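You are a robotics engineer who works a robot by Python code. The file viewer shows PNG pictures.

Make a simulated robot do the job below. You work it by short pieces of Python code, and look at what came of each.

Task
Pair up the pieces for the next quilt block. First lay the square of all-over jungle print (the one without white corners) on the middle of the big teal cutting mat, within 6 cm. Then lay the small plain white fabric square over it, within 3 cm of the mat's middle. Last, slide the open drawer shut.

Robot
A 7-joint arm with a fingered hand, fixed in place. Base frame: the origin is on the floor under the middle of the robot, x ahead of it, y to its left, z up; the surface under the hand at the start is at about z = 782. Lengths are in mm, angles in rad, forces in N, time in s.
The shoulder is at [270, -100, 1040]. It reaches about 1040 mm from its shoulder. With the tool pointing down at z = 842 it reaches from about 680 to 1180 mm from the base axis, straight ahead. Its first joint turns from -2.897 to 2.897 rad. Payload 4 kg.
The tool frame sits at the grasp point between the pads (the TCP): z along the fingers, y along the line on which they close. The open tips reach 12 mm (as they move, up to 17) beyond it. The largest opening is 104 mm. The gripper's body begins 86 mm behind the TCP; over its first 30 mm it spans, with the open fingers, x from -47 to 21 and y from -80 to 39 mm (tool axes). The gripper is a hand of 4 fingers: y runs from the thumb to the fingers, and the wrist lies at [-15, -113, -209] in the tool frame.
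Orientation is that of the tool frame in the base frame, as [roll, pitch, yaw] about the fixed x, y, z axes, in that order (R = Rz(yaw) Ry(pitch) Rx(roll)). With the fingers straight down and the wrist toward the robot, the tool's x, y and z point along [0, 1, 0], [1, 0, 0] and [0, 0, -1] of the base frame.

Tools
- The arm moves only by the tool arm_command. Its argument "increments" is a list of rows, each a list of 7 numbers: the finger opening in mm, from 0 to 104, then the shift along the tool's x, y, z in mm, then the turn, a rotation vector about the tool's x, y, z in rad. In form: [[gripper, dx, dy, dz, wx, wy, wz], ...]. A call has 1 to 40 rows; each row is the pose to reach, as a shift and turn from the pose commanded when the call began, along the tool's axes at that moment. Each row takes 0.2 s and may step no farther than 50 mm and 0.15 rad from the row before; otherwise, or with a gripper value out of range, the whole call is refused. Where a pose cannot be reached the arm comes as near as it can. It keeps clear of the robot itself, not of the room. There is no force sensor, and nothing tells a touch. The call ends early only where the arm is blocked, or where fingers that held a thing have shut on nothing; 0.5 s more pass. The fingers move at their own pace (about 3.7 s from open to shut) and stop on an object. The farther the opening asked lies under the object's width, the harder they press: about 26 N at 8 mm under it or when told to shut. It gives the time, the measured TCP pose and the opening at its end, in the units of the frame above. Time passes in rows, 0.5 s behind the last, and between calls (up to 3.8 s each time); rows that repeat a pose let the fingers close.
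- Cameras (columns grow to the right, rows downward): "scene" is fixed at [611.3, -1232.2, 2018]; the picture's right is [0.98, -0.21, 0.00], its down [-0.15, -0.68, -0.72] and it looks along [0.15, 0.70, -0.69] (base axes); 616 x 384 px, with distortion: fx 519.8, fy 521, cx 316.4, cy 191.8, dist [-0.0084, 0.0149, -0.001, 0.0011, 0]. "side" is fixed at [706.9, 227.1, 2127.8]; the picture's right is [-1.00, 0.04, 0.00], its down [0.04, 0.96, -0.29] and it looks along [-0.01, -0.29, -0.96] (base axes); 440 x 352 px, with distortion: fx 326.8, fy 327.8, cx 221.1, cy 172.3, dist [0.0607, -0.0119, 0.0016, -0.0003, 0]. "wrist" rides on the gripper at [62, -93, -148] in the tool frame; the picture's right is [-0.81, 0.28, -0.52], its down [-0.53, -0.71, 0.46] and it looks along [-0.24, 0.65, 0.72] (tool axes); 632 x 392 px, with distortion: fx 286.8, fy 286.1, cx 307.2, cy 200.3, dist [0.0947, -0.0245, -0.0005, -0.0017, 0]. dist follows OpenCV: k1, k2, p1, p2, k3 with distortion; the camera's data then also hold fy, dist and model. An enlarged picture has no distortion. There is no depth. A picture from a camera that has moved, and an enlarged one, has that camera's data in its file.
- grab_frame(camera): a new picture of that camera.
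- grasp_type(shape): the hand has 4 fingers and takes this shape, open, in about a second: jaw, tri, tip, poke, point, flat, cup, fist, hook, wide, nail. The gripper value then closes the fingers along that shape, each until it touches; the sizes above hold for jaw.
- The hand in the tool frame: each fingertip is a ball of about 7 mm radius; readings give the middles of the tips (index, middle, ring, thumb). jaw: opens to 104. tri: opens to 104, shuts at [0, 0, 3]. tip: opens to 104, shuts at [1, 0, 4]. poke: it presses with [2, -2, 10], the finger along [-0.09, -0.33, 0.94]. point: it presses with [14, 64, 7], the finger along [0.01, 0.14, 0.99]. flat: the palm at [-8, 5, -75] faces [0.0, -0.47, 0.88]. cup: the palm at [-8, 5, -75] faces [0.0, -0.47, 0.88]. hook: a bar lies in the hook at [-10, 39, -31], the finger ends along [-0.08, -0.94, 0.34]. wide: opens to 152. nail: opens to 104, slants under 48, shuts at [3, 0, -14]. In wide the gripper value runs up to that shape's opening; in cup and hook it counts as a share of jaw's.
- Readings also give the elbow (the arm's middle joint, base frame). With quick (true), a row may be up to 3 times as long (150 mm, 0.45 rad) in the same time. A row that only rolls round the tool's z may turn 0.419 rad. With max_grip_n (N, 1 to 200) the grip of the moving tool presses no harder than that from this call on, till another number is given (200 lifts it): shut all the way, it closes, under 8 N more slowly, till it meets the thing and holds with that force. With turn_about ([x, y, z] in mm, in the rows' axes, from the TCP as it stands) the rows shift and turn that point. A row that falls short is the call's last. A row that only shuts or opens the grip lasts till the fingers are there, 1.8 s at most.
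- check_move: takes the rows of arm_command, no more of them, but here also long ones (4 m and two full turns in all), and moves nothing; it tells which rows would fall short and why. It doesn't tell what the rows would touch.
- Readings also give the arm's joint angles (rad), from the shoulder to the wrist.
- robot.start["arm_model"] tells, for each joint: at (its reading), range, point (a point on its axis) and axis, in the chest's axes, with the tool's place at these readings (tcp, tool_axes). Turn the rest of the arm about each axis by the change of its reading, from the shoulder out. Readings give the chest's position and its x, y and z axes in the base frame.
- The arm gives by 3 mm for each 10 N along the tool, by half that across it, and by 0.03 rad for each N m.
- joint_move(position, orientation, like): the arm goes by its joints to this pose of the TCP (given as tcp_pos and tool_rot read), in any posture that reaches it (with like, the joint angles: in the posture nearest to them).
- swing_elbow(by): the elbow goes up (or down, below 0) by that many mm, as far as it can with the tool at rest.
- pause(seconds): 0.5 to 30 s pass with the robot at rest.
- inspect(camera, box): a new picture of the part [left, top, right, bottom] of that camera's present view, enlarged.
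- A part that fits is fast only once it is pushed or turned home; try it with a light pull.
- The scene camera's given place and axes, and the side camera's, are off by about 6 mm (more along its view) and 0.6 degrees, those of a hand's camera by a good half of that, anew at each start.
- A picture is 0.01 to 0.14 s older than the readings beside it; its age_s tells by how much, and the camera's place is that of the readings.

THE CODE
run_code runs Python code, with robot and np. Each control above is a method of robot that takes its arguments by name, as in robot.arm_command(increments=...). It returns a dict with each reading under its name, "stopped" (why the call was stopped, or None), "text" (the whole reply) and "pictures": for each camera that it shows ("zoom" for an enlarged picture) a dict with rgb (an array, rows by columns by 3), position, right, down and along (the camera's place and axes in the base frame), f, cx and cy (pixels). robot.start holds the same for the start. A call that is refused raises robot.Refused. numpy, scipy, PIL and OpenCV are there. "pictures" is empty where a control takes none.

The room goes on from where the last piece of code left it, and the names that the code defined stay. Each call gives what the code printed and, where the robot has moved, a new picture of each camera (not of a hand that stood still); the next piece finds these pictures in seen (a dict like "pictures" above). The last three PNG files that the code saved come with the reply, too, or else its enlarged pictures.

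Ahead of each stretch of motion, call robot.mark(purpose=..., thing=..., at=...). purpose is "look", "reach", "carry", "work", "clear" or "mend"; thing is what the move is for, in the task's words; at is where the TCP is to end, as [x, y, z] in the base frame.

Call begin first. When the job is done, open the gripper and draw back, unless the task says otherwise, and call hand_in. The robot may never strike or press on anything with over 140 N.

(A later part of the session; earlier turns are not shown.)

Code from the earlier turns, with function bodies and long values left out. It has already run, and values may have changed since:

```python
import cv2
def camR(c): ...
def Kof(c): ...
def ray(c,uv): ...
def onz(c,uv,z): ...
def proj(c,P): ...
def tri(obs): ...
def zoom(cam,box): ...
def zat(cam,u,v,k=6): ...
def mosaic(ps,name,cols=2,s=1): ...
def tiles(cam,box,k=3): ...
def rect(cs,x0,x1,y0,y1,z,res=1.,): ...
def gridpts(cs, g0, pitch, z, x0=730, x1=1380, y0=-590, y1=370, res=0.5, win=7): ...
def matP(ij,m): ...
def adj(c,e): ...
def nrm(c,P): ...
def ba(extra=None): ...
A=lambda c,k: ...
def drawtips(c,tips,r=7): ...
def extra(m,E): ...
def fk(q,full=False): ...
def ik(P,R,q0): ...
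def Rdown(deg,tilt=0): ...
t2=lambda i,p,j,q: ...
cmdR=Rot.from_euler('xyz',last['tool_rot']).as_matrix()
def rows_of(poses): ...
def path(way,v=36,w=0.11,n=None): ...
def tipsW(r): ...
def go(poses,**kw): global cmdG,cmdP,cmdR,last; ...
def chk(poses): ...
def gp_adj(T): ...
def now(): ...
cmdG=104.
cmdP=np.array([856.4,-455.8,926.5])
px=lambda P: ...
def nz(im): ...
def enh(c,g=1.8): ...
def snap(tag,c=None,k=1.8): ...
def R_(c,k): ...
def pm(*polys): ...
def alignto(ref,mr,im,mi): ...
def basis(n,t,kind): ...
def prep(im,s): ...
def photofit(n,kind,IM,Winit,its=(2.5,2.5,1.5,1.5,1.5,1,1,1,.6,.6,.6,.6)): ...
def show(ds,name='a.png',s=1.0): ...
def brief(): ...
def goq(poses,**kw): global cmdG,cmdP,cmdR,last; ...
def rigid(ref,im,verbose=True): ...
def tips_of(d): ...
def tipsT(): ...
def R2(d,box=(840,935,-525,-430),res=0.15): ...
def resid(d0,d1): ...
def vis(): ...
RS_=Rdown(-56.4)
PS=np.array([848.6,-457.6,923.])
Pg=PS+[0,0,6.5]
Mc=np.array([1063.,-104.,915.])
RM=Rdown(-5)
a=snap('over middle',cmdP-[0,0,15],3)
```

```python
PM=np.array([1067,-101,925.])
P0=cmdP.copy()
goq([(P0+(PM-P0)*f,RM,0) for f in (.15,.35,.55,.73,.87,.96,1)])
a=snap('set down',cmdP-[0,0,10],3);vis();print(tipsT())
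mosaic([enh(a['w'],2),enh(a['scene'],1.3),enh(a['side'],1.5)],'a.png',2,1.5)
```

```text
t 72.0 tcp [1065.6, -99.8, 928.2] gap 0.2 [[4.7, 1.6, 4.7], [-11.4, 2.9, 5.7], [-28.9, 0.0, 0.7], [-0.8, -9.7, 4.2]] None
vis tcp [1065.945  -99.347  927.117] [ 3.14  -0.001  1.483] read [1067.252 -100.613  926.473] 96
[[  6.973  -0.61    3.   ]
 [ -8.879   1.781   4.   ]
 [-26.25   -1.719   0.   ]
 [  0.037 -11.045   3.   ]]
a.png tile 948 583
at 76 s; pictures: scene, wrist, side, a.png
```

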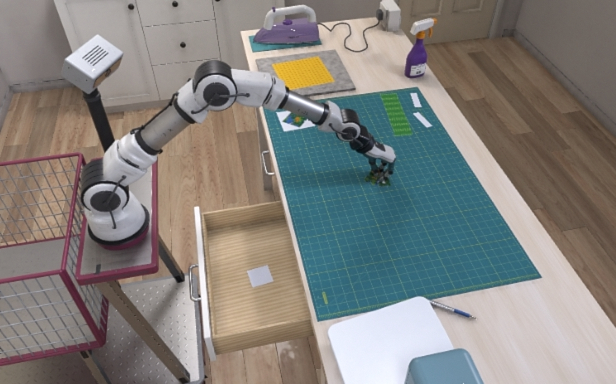

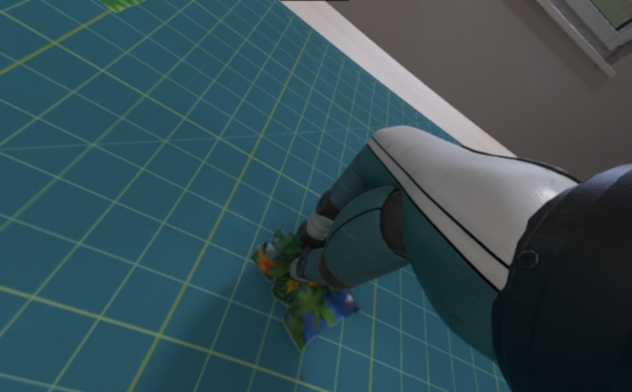

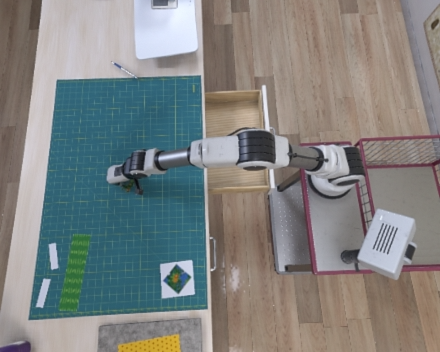

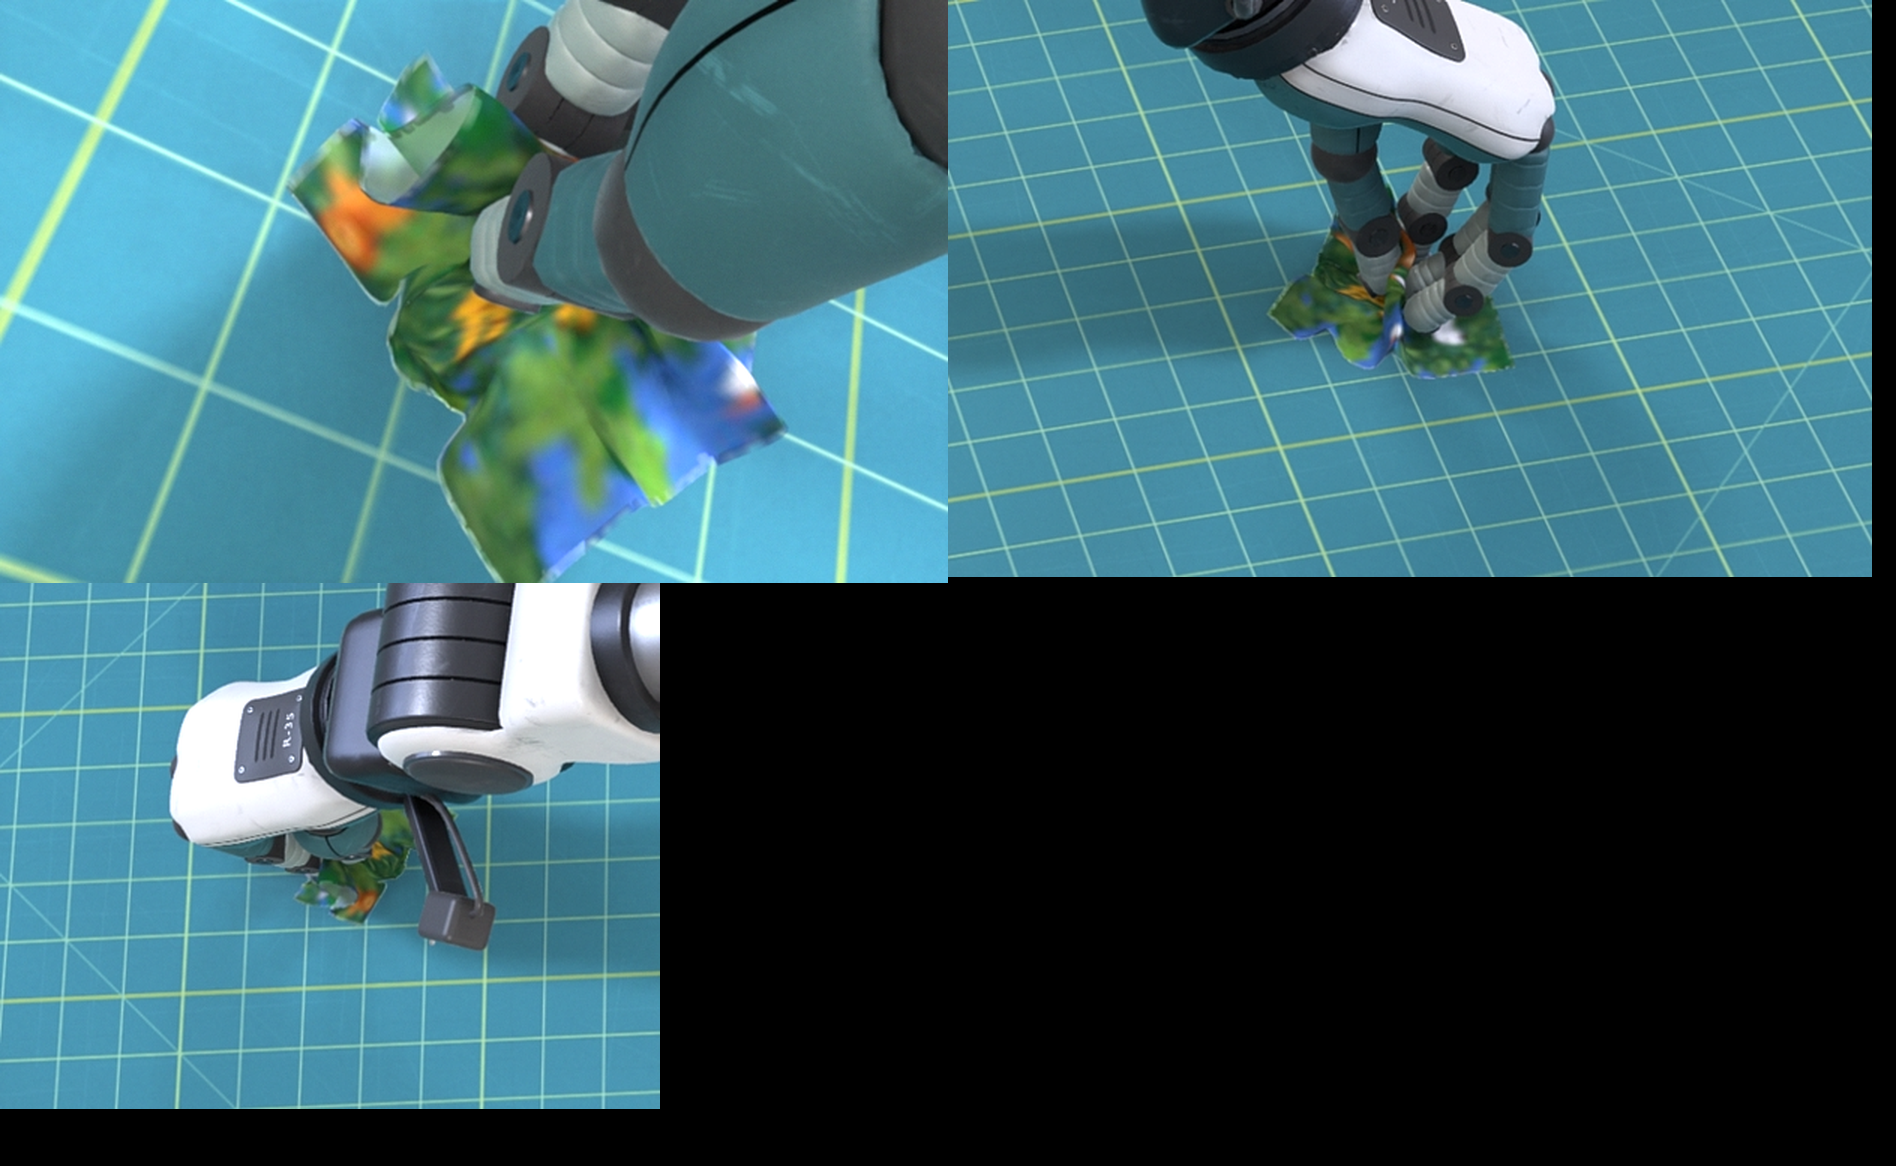

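```python
robot.mark(purpose='work',thing='square of all-over jungle print',at=[1067,-101,926])
goq([(PM-[0,0,1],RM,104),(PM-[0,0,1],RM,104)],max_grip_n=1)
a=snap('opened',cmdP-[0,0,10],2);vis();print(tipsT())
mosaic([enh(a['w'],2),enh(a['scene'],1.3),enh(a['side'],1.5)],'a.png',2,1.5)
```

```text
t 76.5 tcp [1064.9, -99.0, 927.2] gap 97.2 [[5.7, 59.7, 2.6], [-11.1, 56.4, 4.2], [-28.4, 55.0, 1.6], [-0.6, -57.6, 1.6]] None
vis tcp [1066.885  -99.187  925.46 ] [ 3.131 -0.     1.483] read [1066.927 -100.256  926.31 ] 95
[[  8.044  57.518   2.   ]
 [ -9.066  57.007   3.   ]
 [-26.088  57.493  -1.   ]
 [  1.744 -60.382   2.   ]]
a.png tile 948 583
at 80 s; pictures: scene, wrist, side, a.png
```

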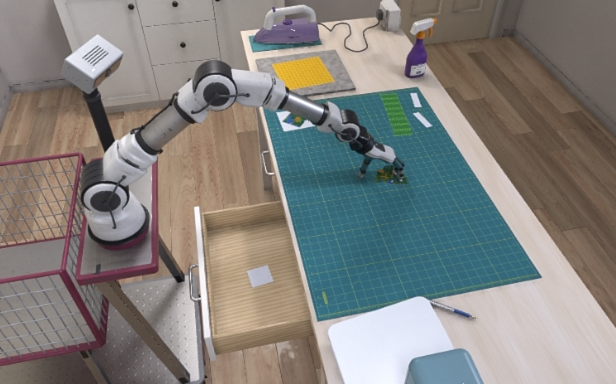

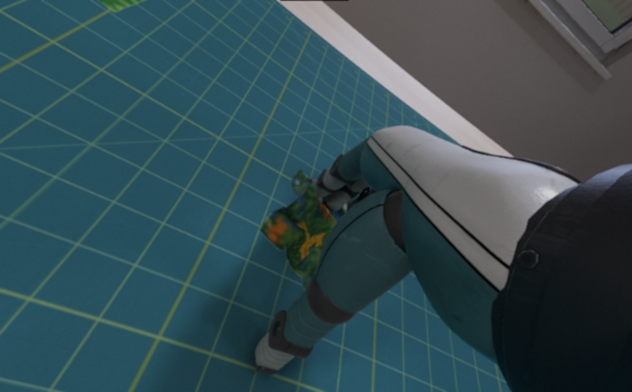

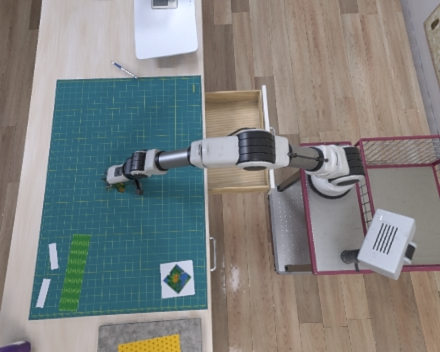

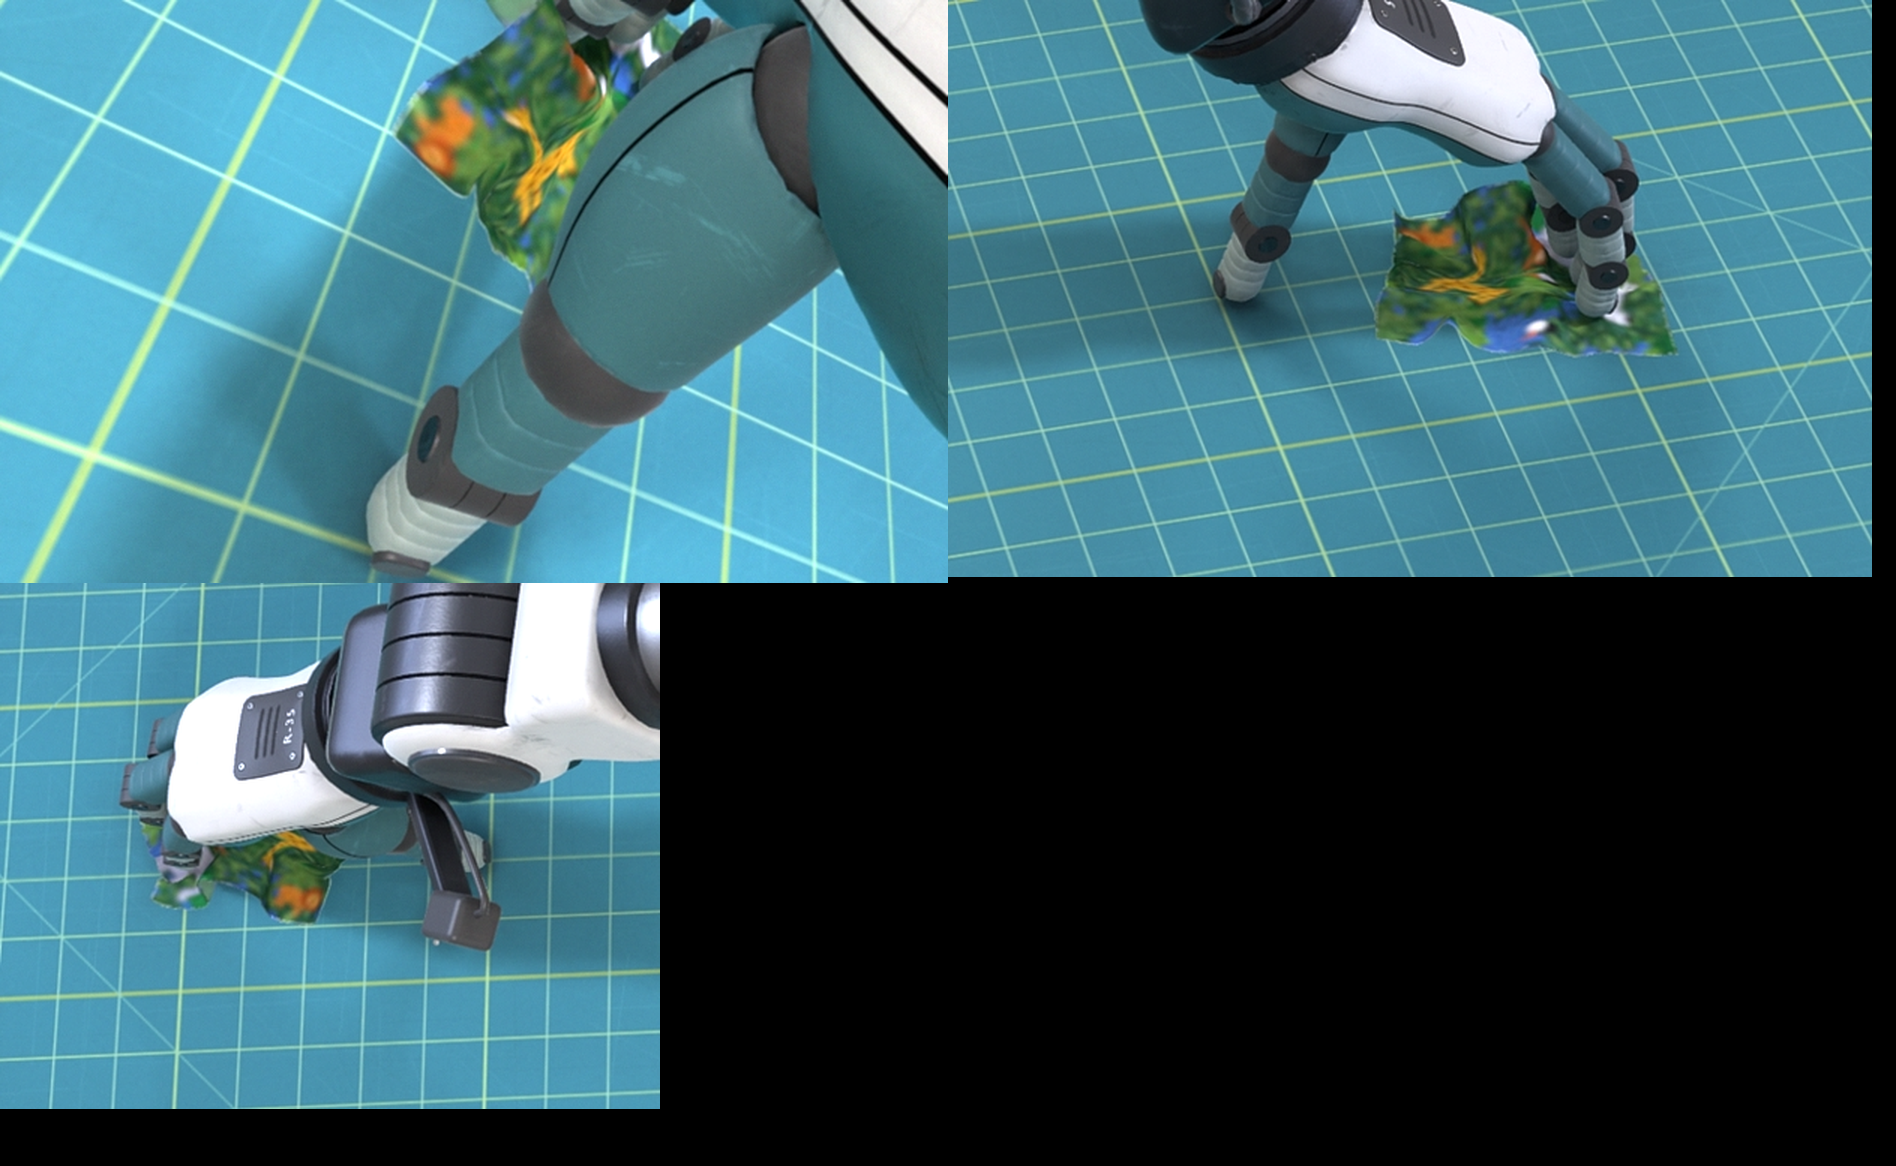

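```python
robot.mark(purpose='mend',thing='square of all-over jungle print',at=[1090,-100,965])
goq(path([(PM+[0,0,22],RM,104),(np.array([1082,-92,968.]),Rdown(-25),90)],v=15))
def top(d,c=None,h=95,res=0.3,name='b.png'):
    c=Mc if c is None else c;ims=[]
    for k,g in(('scene',1.35),('side',1.6),('w',1.9)):
        im=np.ascontiguousarray(enh(rect([A(d[k],k)],c[0]-h,c[0]+h,c[1]-h,c[1]+h,c[2],res),g))
        for x in range(int(np.ceil((c[0]-h)/20))*20,int(c[0]+h),20):
            u=int((x-c[0]+h)/res);cv2.line(im,(u,0),(u,8),(255,255,255),1);cv2.putText(im,str(x),(u-16,20),0,.4,(255,255,255),1)
        for y in range(int(np.ceil((c[1]-h)/20))*20,int(c[1]+h),20):
            v=int((c[1]+h-y)/res);cv2.line(im,(0,v),(8,v),(255,255,255),1);cv2.putText(im,str(y),(10,v+4),0,.4,(255,255,255),1)
        cv2.drawMarker(im,(int((Mc[0]-c[0]+h)/res),int((c[1]+h-Mc[1])/res)),(255,0,0),cv2.MARKER_CROSS,14,1)
        ims.append(im)
    mosaic(ims,name,3)
a=snap('look1',[1095,-110,915],1.7)
mosaic([enh(a['w'],2),enh(a['scene'],1.3),enh(a['side'],1.5)],'a.png',2,1.5)
top(a,[1090,-110,915])
```

```text
t 82.5 tcp [1080.7, -90.2, 968.4] gap 93.8 [[6.3, 52.1, 5.0], [-10.8, 54.2, 3.9], [-27.7, 53.0, -0.2], [1.0, -51.7, 2.5]] None
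a.png tile 948 583
b.png tile 634 634
at 83 s; pictures: scene, wrist, side, a.png, b.png
```

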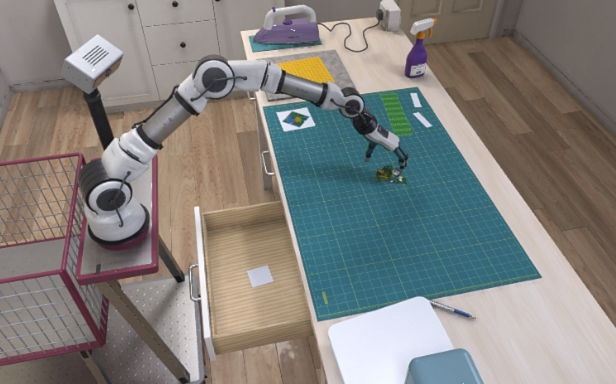

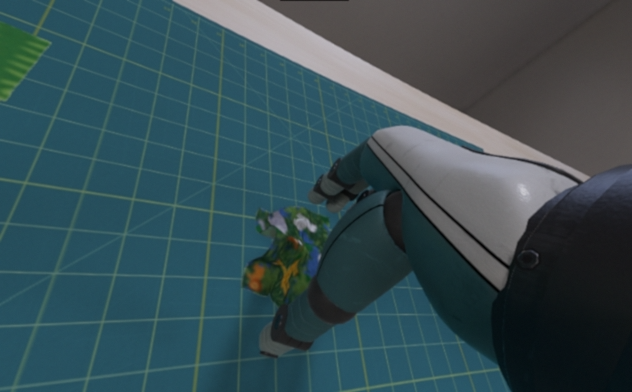

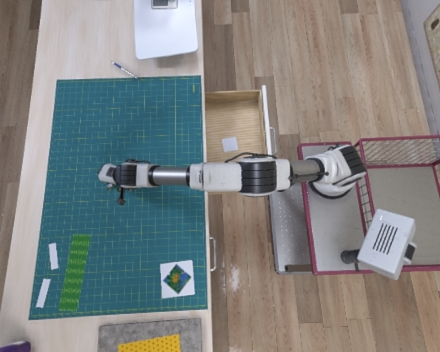

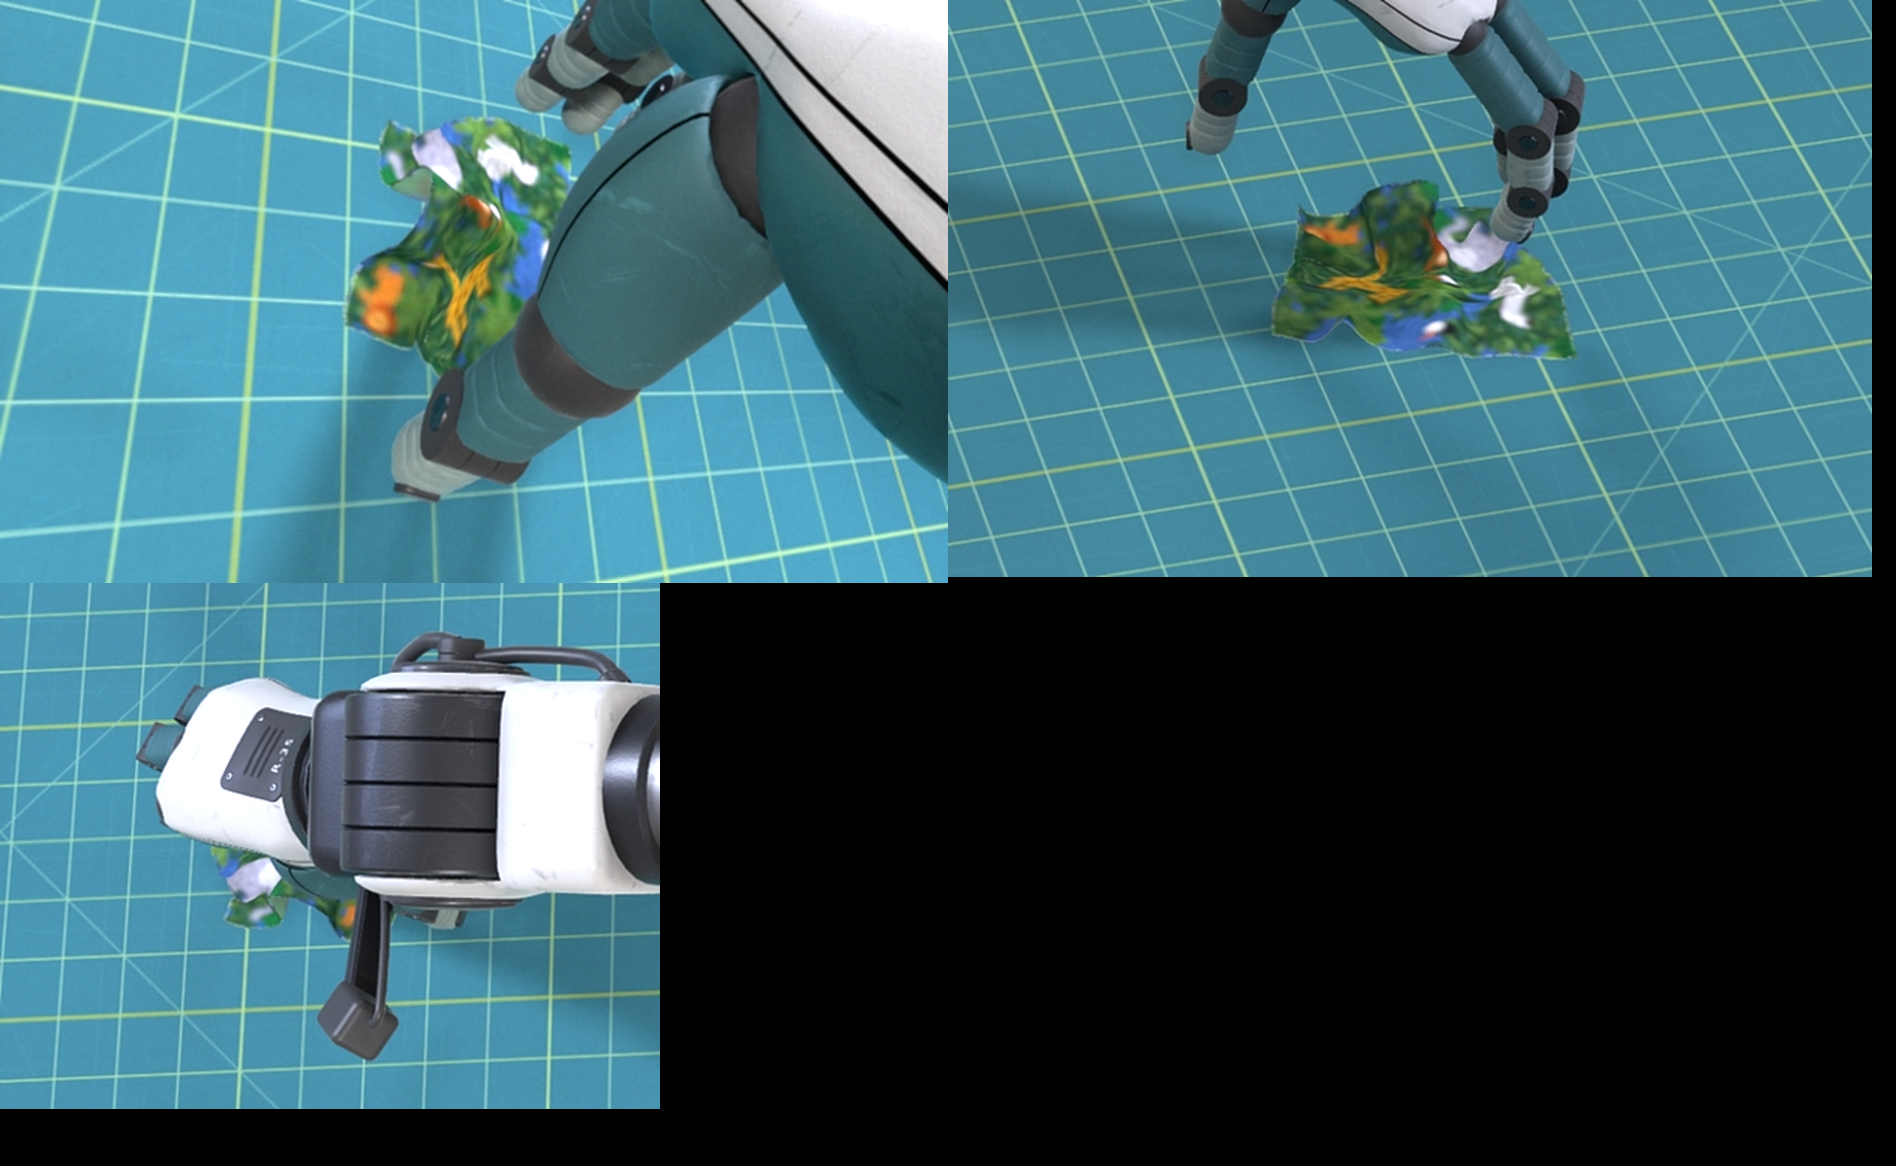

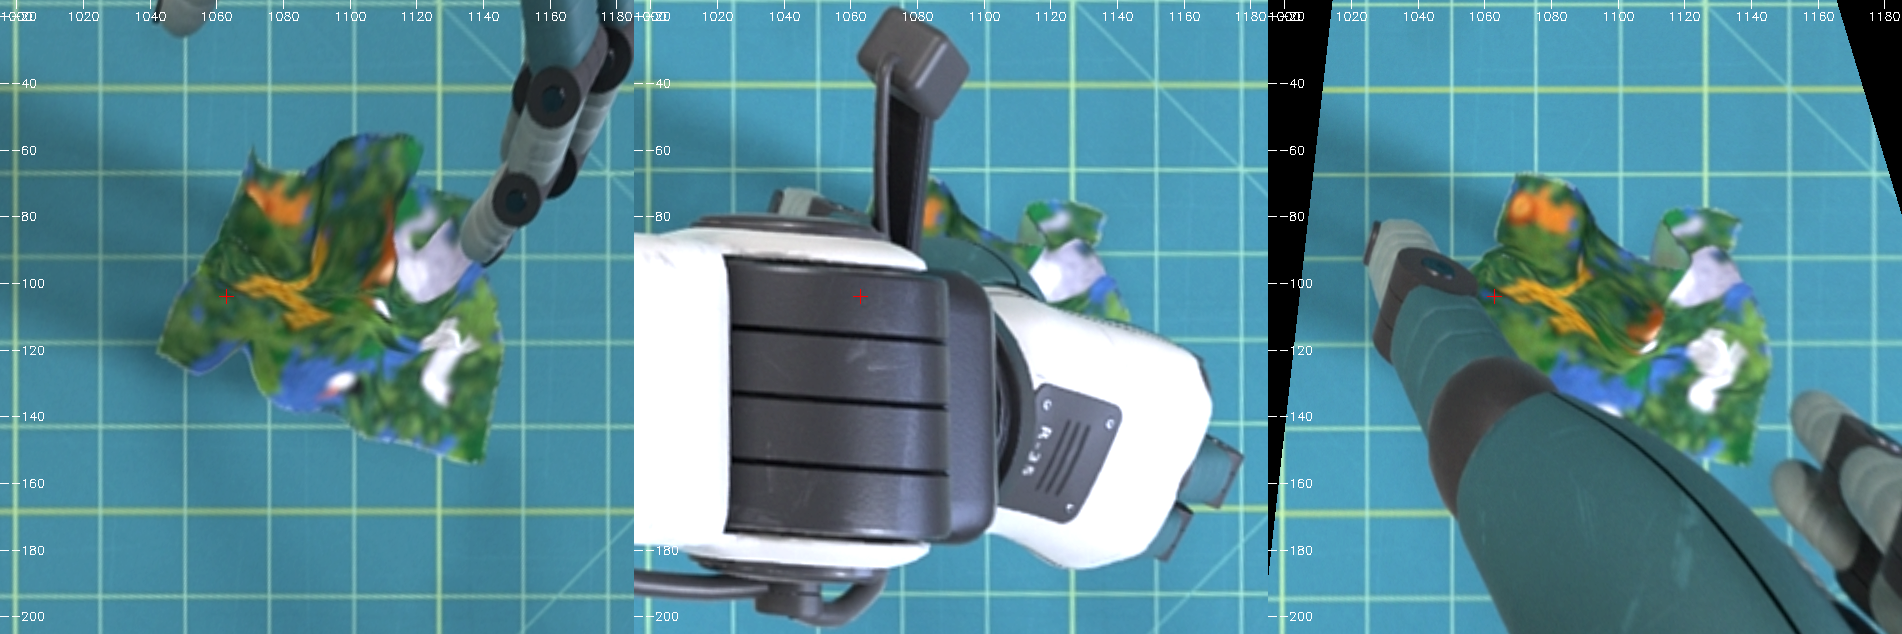

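```python
def stretch(th,fi,g1,shift=(0,0),z=922.5,tilt=-0.8,n=8,xo=-2,tag='st',lift=None):
    th=np.array(th,float);fi=np.array(fi,float);D=fi-th;L=np.linalg.norm(D)
    yaw=np.degrees(np.arctan2(D[1],D[0])-xo/L);R=Rdown(yaw,tilt);g0=L-14.3
    P=np.r_[th+R[:2,1]*(L/2+0.5),z];print('yaw',yaw,'g0',g0,P)
    robot.mark(purpose='mend',thing='square of all-over jungle print',at=[float(P[0]+shift[0]),float(P[1]+shift[1]),926])
    ps=path([(P+[0,0,30],R,g0),(P,R,g0)],v=16,w=0.13)
    need=int(np.ceil(max(cmdG-g0,0)/5.5))+3
    if len(ps)<need: ps=path([(P+[0,0,30],R,g0),(P,R,g0)],v=16,w=0.13,n=need)
    goq(ps,max_grip_n=20)
    a=snap(tag+' down',P-[0,0,8],1.7);print(a['now'])
    goq([(P+np.r_[shift,0]*f,R,g0+(g1-g0)*f) for f in np.linspace(0,1,n+1)[1:]],max_grip_n=1)
    b=snap(tag+' open',cmdP-[0,0,8],1.7);print(b['now']);print(tipsT())
    show([a,b],s=1.3);top(b,np.r_[cmdP[:2],915])
stretch((1078,-82),(1125,-136),104,shift=(-12,3))
```

```text
yaw -47.3639703935893 g0 57.289105316381765 [1102.581 -108.698  922.5  ]
t 84.8 tcp [1101.1, -105.5, 928.7] gap 57.0 [[6.5, 34.5, 3.9], [-11.2, 36.4, 4.2], [-26.8, 35.5, 0.1], [-0.4, -36.0, 2.8]] None
(array([1103.622, -107.49 ,  927.643]), array([ 3.129, -0.009,  0.747]))
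t 86.9 tcp [1089.6, -103.4, 925.2] gap 98.9 [[6.5, 57.3, 3.6], [-11.0, 62.8, 3.0], [-27.8, 59.2, 0.4], [1.3, -61.6, 0.7]] None
(array([1088.987, -104.789,  924.825]), array([ 3.12 , -0.004,  0.746]))
[[  6.559  53.999   2.254]
 [-10.163  60.35    2.343]
 [-27.295  56.853  -0.706]
 [  0.982 -63.933  -0.393]]
a.png tile 821 505
b.png tile 634 634
at 87 s; pictures: scene, wrist, side, a.png, b.png
```

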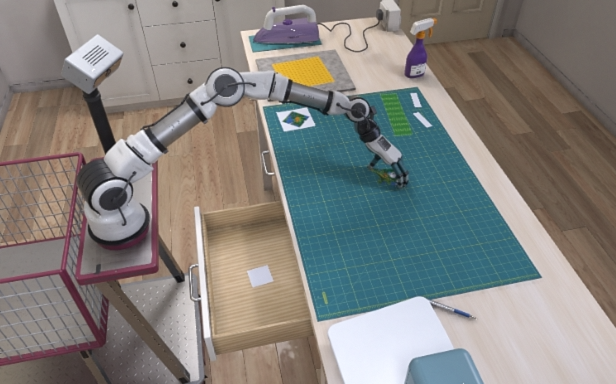

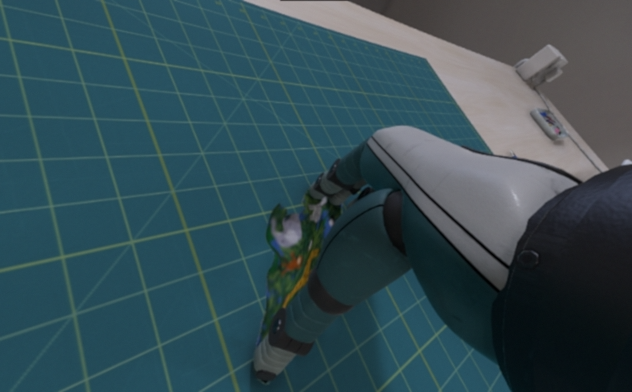

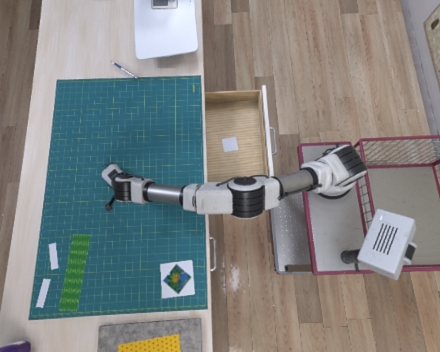

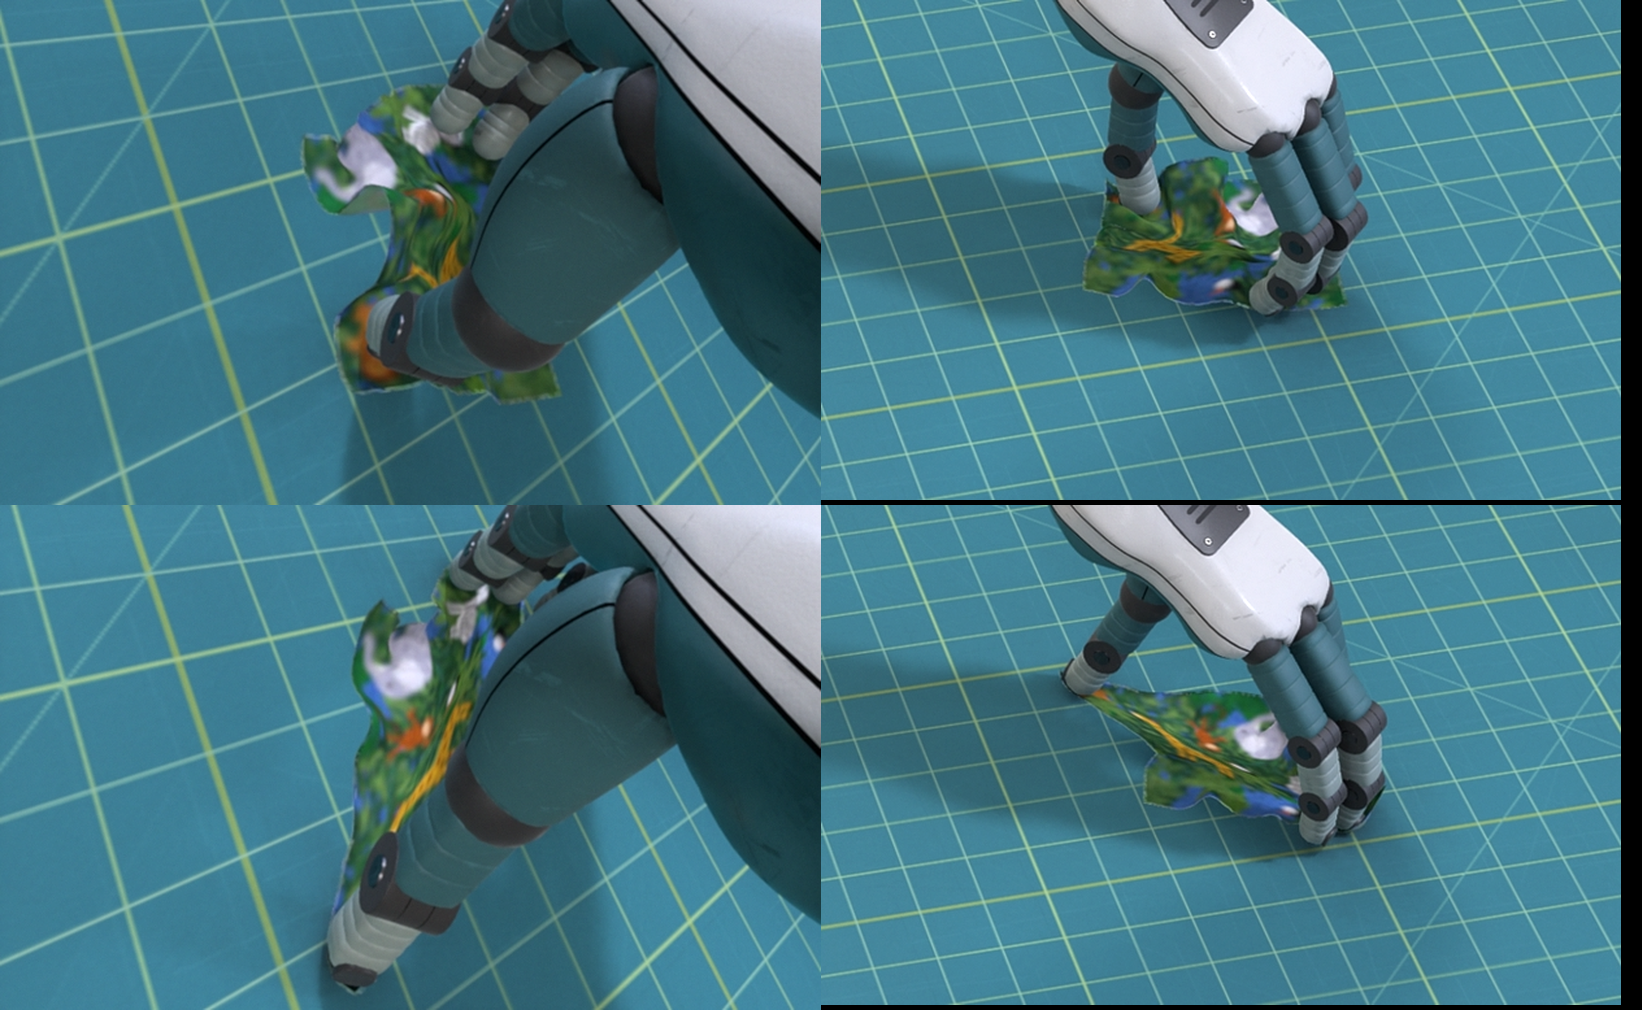

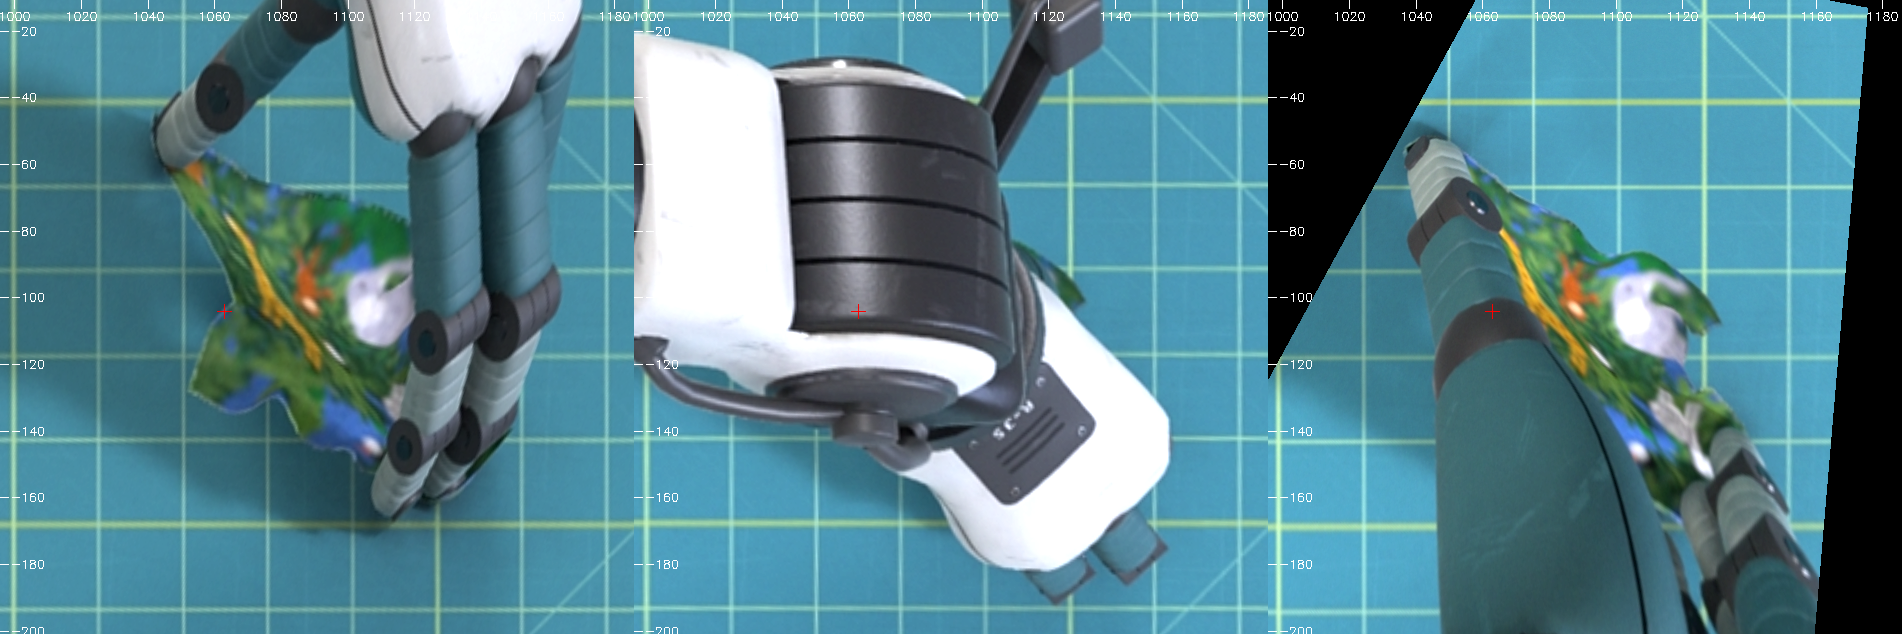

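```python
def stretch(th,fi,g1,shift=(0,0),z=922.5,tilt=-0.6,n=8,xo=-2,tag='st',hov=24):
    th=np.array(th,float);fi=np.array(fi,float);D=fi-th;L=np.linalg.norm(D)
    yaw=np.degrees(np.arctan2(D[1],D[0])-xo/L);R=Rdown(yaw,tilt);g0=L-14.3
    P=np.r_[th+R[:2,1]*(L/2+0.5)+[0.3,-1.3],z];print('yaw',yaw,'g0',g0,P)
    robot.mark(purpose='mend',thing='square of all-over jungle print',at=[float(P[0]+shift[0]),float(P[1]+shift[1]),926])
    pre=[(cmdP+[0,0,h],cmdR,cmdG) for h in (8,18)] if cmdP[2]<932 else []
    keep=cmdP.copy()
    globals()['cmdP']=pre[-1][0] if pre else keep
    way=[(P+[0,0,hov],R,g0),(P,R,g0)]
    ps=path(way,v=14,w=0.135)
    need=int(np.ceil(max(cmdG-g0,0)/5.5))+3
    if len(ps)<need: ps=path(way,v=14,w=0.135,n=need)
    globals()['cmdP']=keep
    ps=pre+[(p,r,g0) for p,r,g in ps]
    t=robot.check_move(increments=rows_of(ps))['text']
    assert t.startswith('every row'),t
    assert goq(ps,max_grip_n=20)
    a=snap(tag+' down',P-[0,0,8],1.7);print(a['now'])
    goq([(P+np.r_[shift,0]*f,R,g0+(g1-g0)*f) for f in np.linspace(0,1,n+1)[1:]],max_grip_n=1)
    b=snap(tag+' open',cmdP-[0,0,8],1.7);print(b['now']);print(tipsT())
    show([a,b],s=1.3);top(b,np.r_[cmdP[:2],915])
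stretch((1061,-124),(1116,-101),104,shift=(-16,5),n=10)
```

```text
yaw 24.615974335060002 g0 45.31543424315552 [1088.852 -112.676  922.5  ]
t 90.3 tcp [1087.5, -110.6, 928.6] gap 45.1 [[6.5, 29.6, 4.1], [-11.0, 30.3, 3.7], [-27.7, 30.3, 0.5], [0.8, -30.5, 2.6]] None
(array([1088.735, -111.861,  925.79 ]), array([3.127, 0.004, 1.999]))
t 92.8 tcp [1072.2, -105.9, 925.1] gap 103.8 [[5.9, 59.8, 1.7], [-10.9, 61.3, 2.5], [-28.7, 59.9, 0.8], [0.7, -62.6, 0.4]] None
(array([1073.397, -106.989,  924.989]), array([3.121, 0.004, 1.997]))
[[  8.326  57.868   1.106]
 [ -8.227  57.962   3.107]
 [-25.612  59.928   0.128]
 [  2.401 -63.626  -1.166]]
a.png tile 821 505
b.png tile 634 634
at 95 s; pictures: scene, wrist, side, a.png, b.png
```

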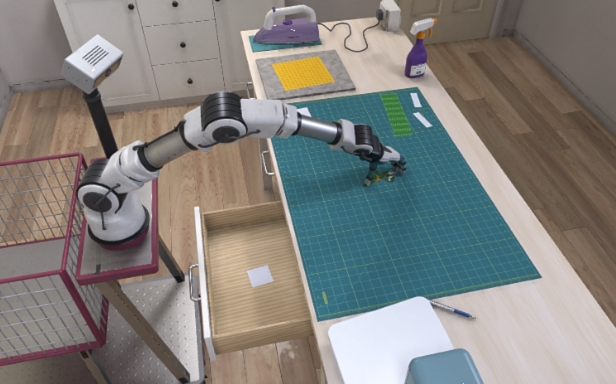

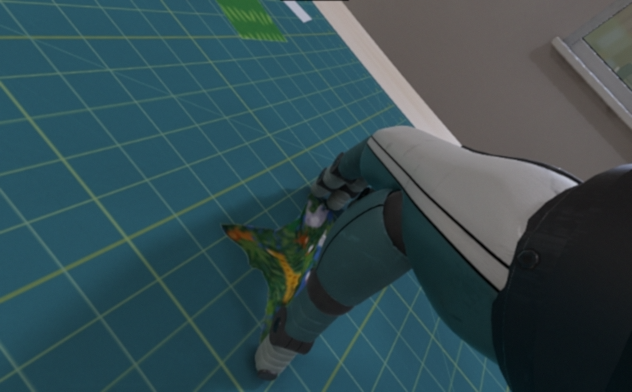

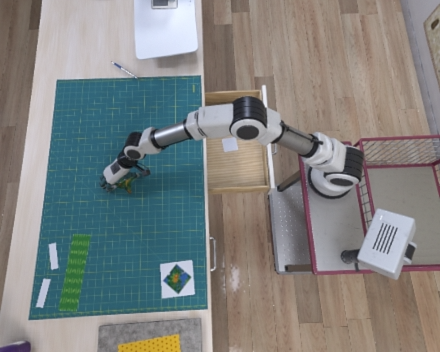

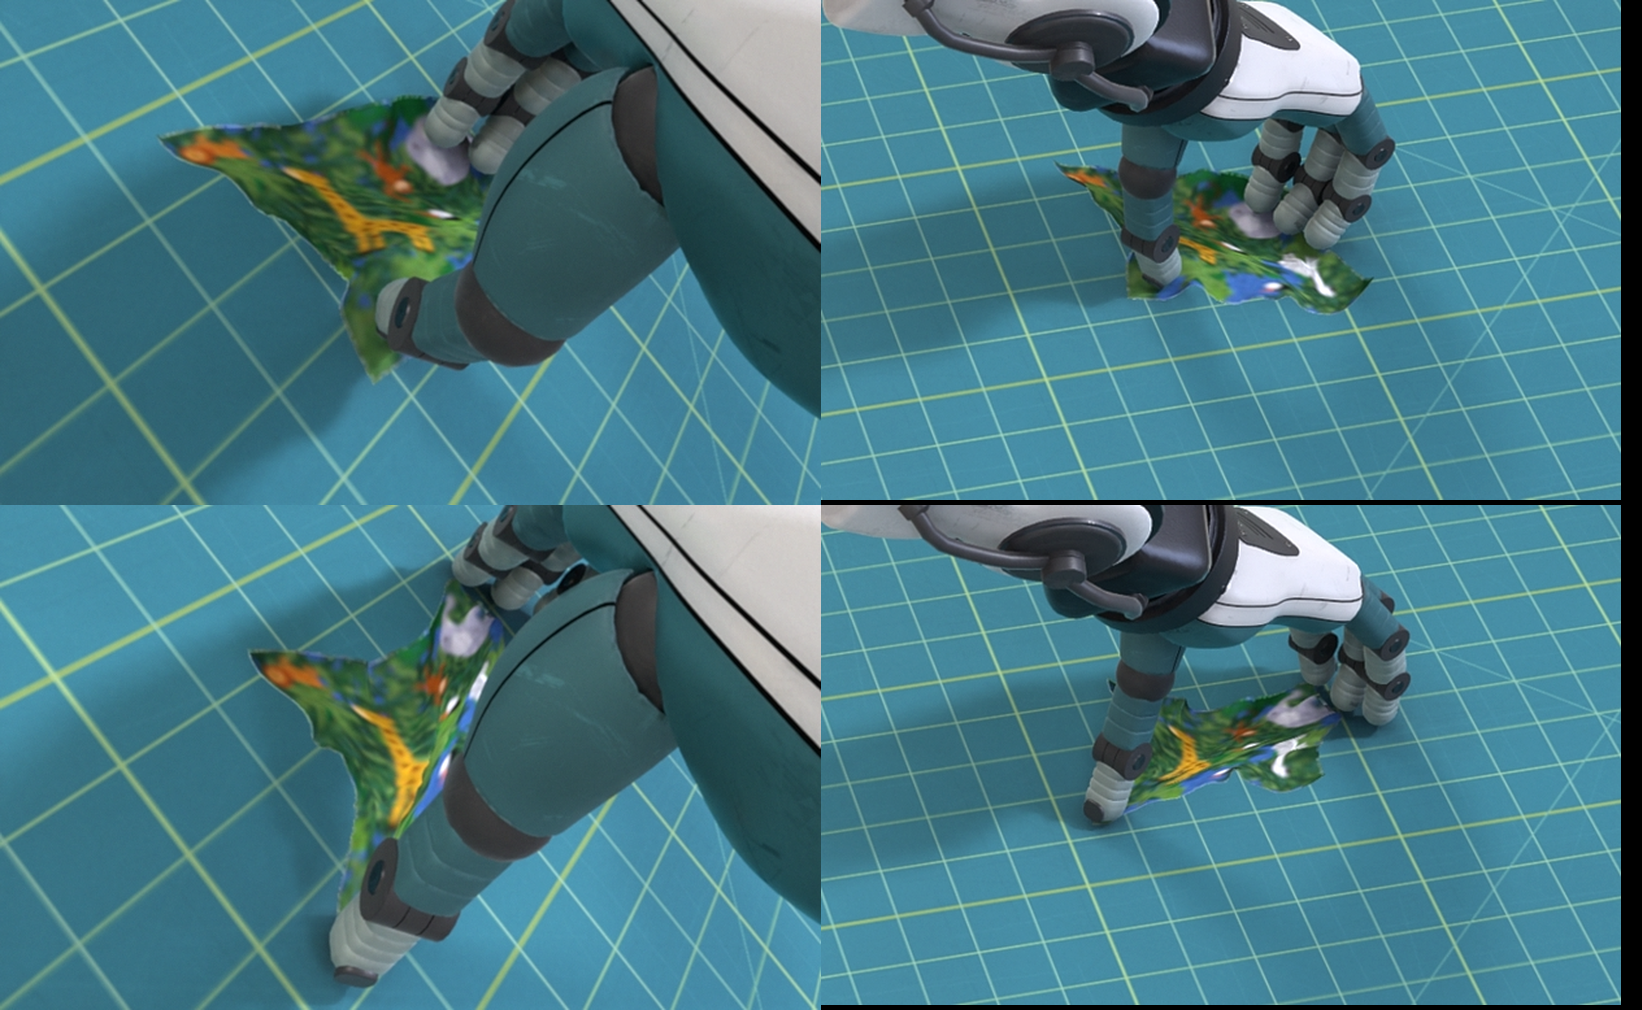

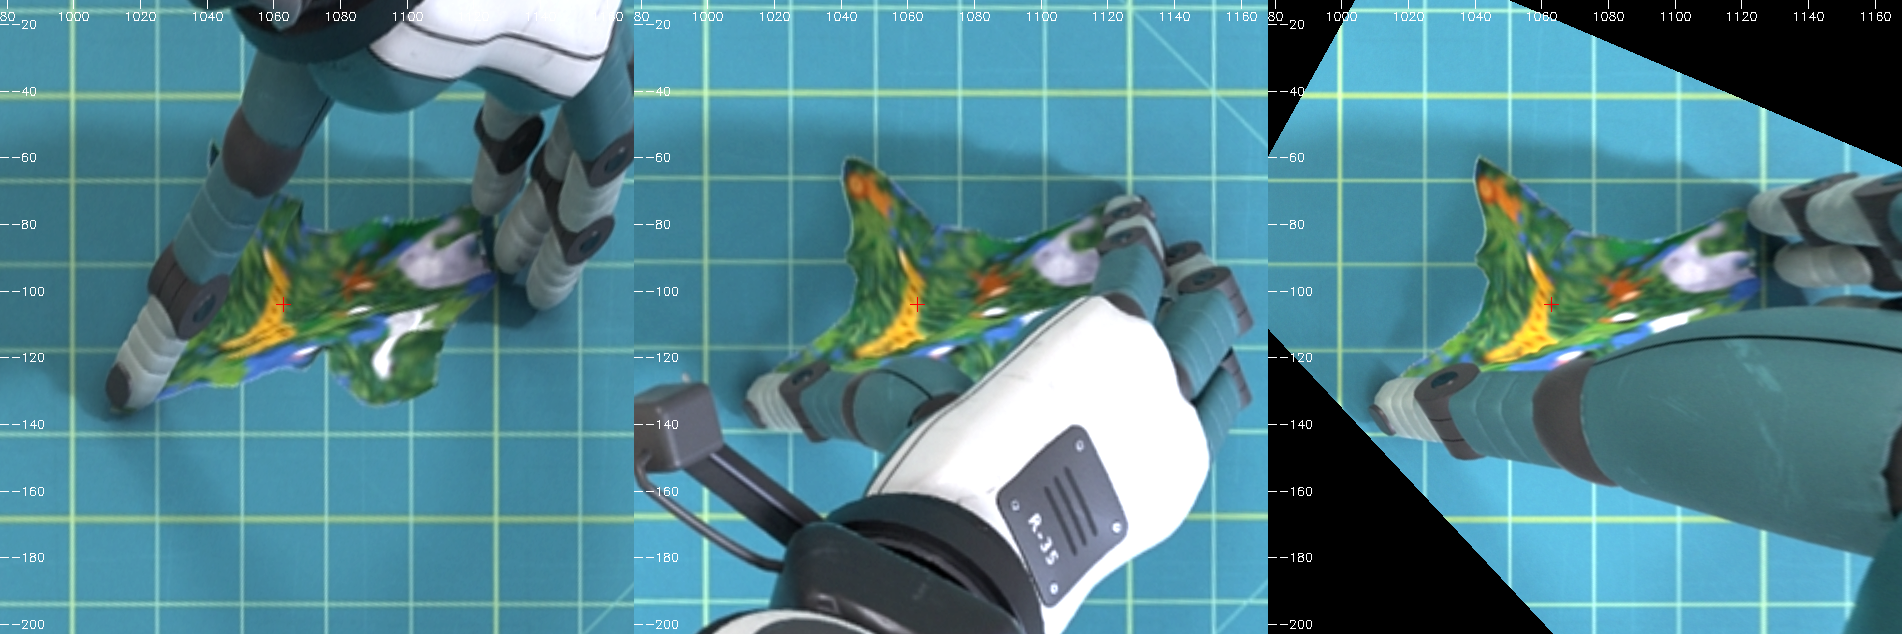

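```python
robot.mark(purpose='mend',thing='square of all-over jungle print',at=[1075,-100,960])
goq(path([(cmdP+[0,0,22],cmdR,104),(np.array([1070,-96,962.]),Rdown(-25),85)],v=14,w=0.135))
a=snap('look2',[1072,-104,915],1.9)
mosaic([enh(a['w'],2),enh(a['scene'],1.3),enh(a['side'],1.5)],'a.png',2,1.5)
top(a,[1072,-104,915],h=75,res=0.24)
```

```text
t 97.8 tcp [1068.3, -94.8, 961.4] gap 91.3 [[6.3, 50.9, 5.4], [-11.2, 50.8, 4.0], [-28.1, 50.4, -0.3], [-0.1, -52.3, 4.3]] None
a.png tile 948 583
b.png tile 625 625
at 98 s; pictures: scene, wrist, side, a.png, b.png
```

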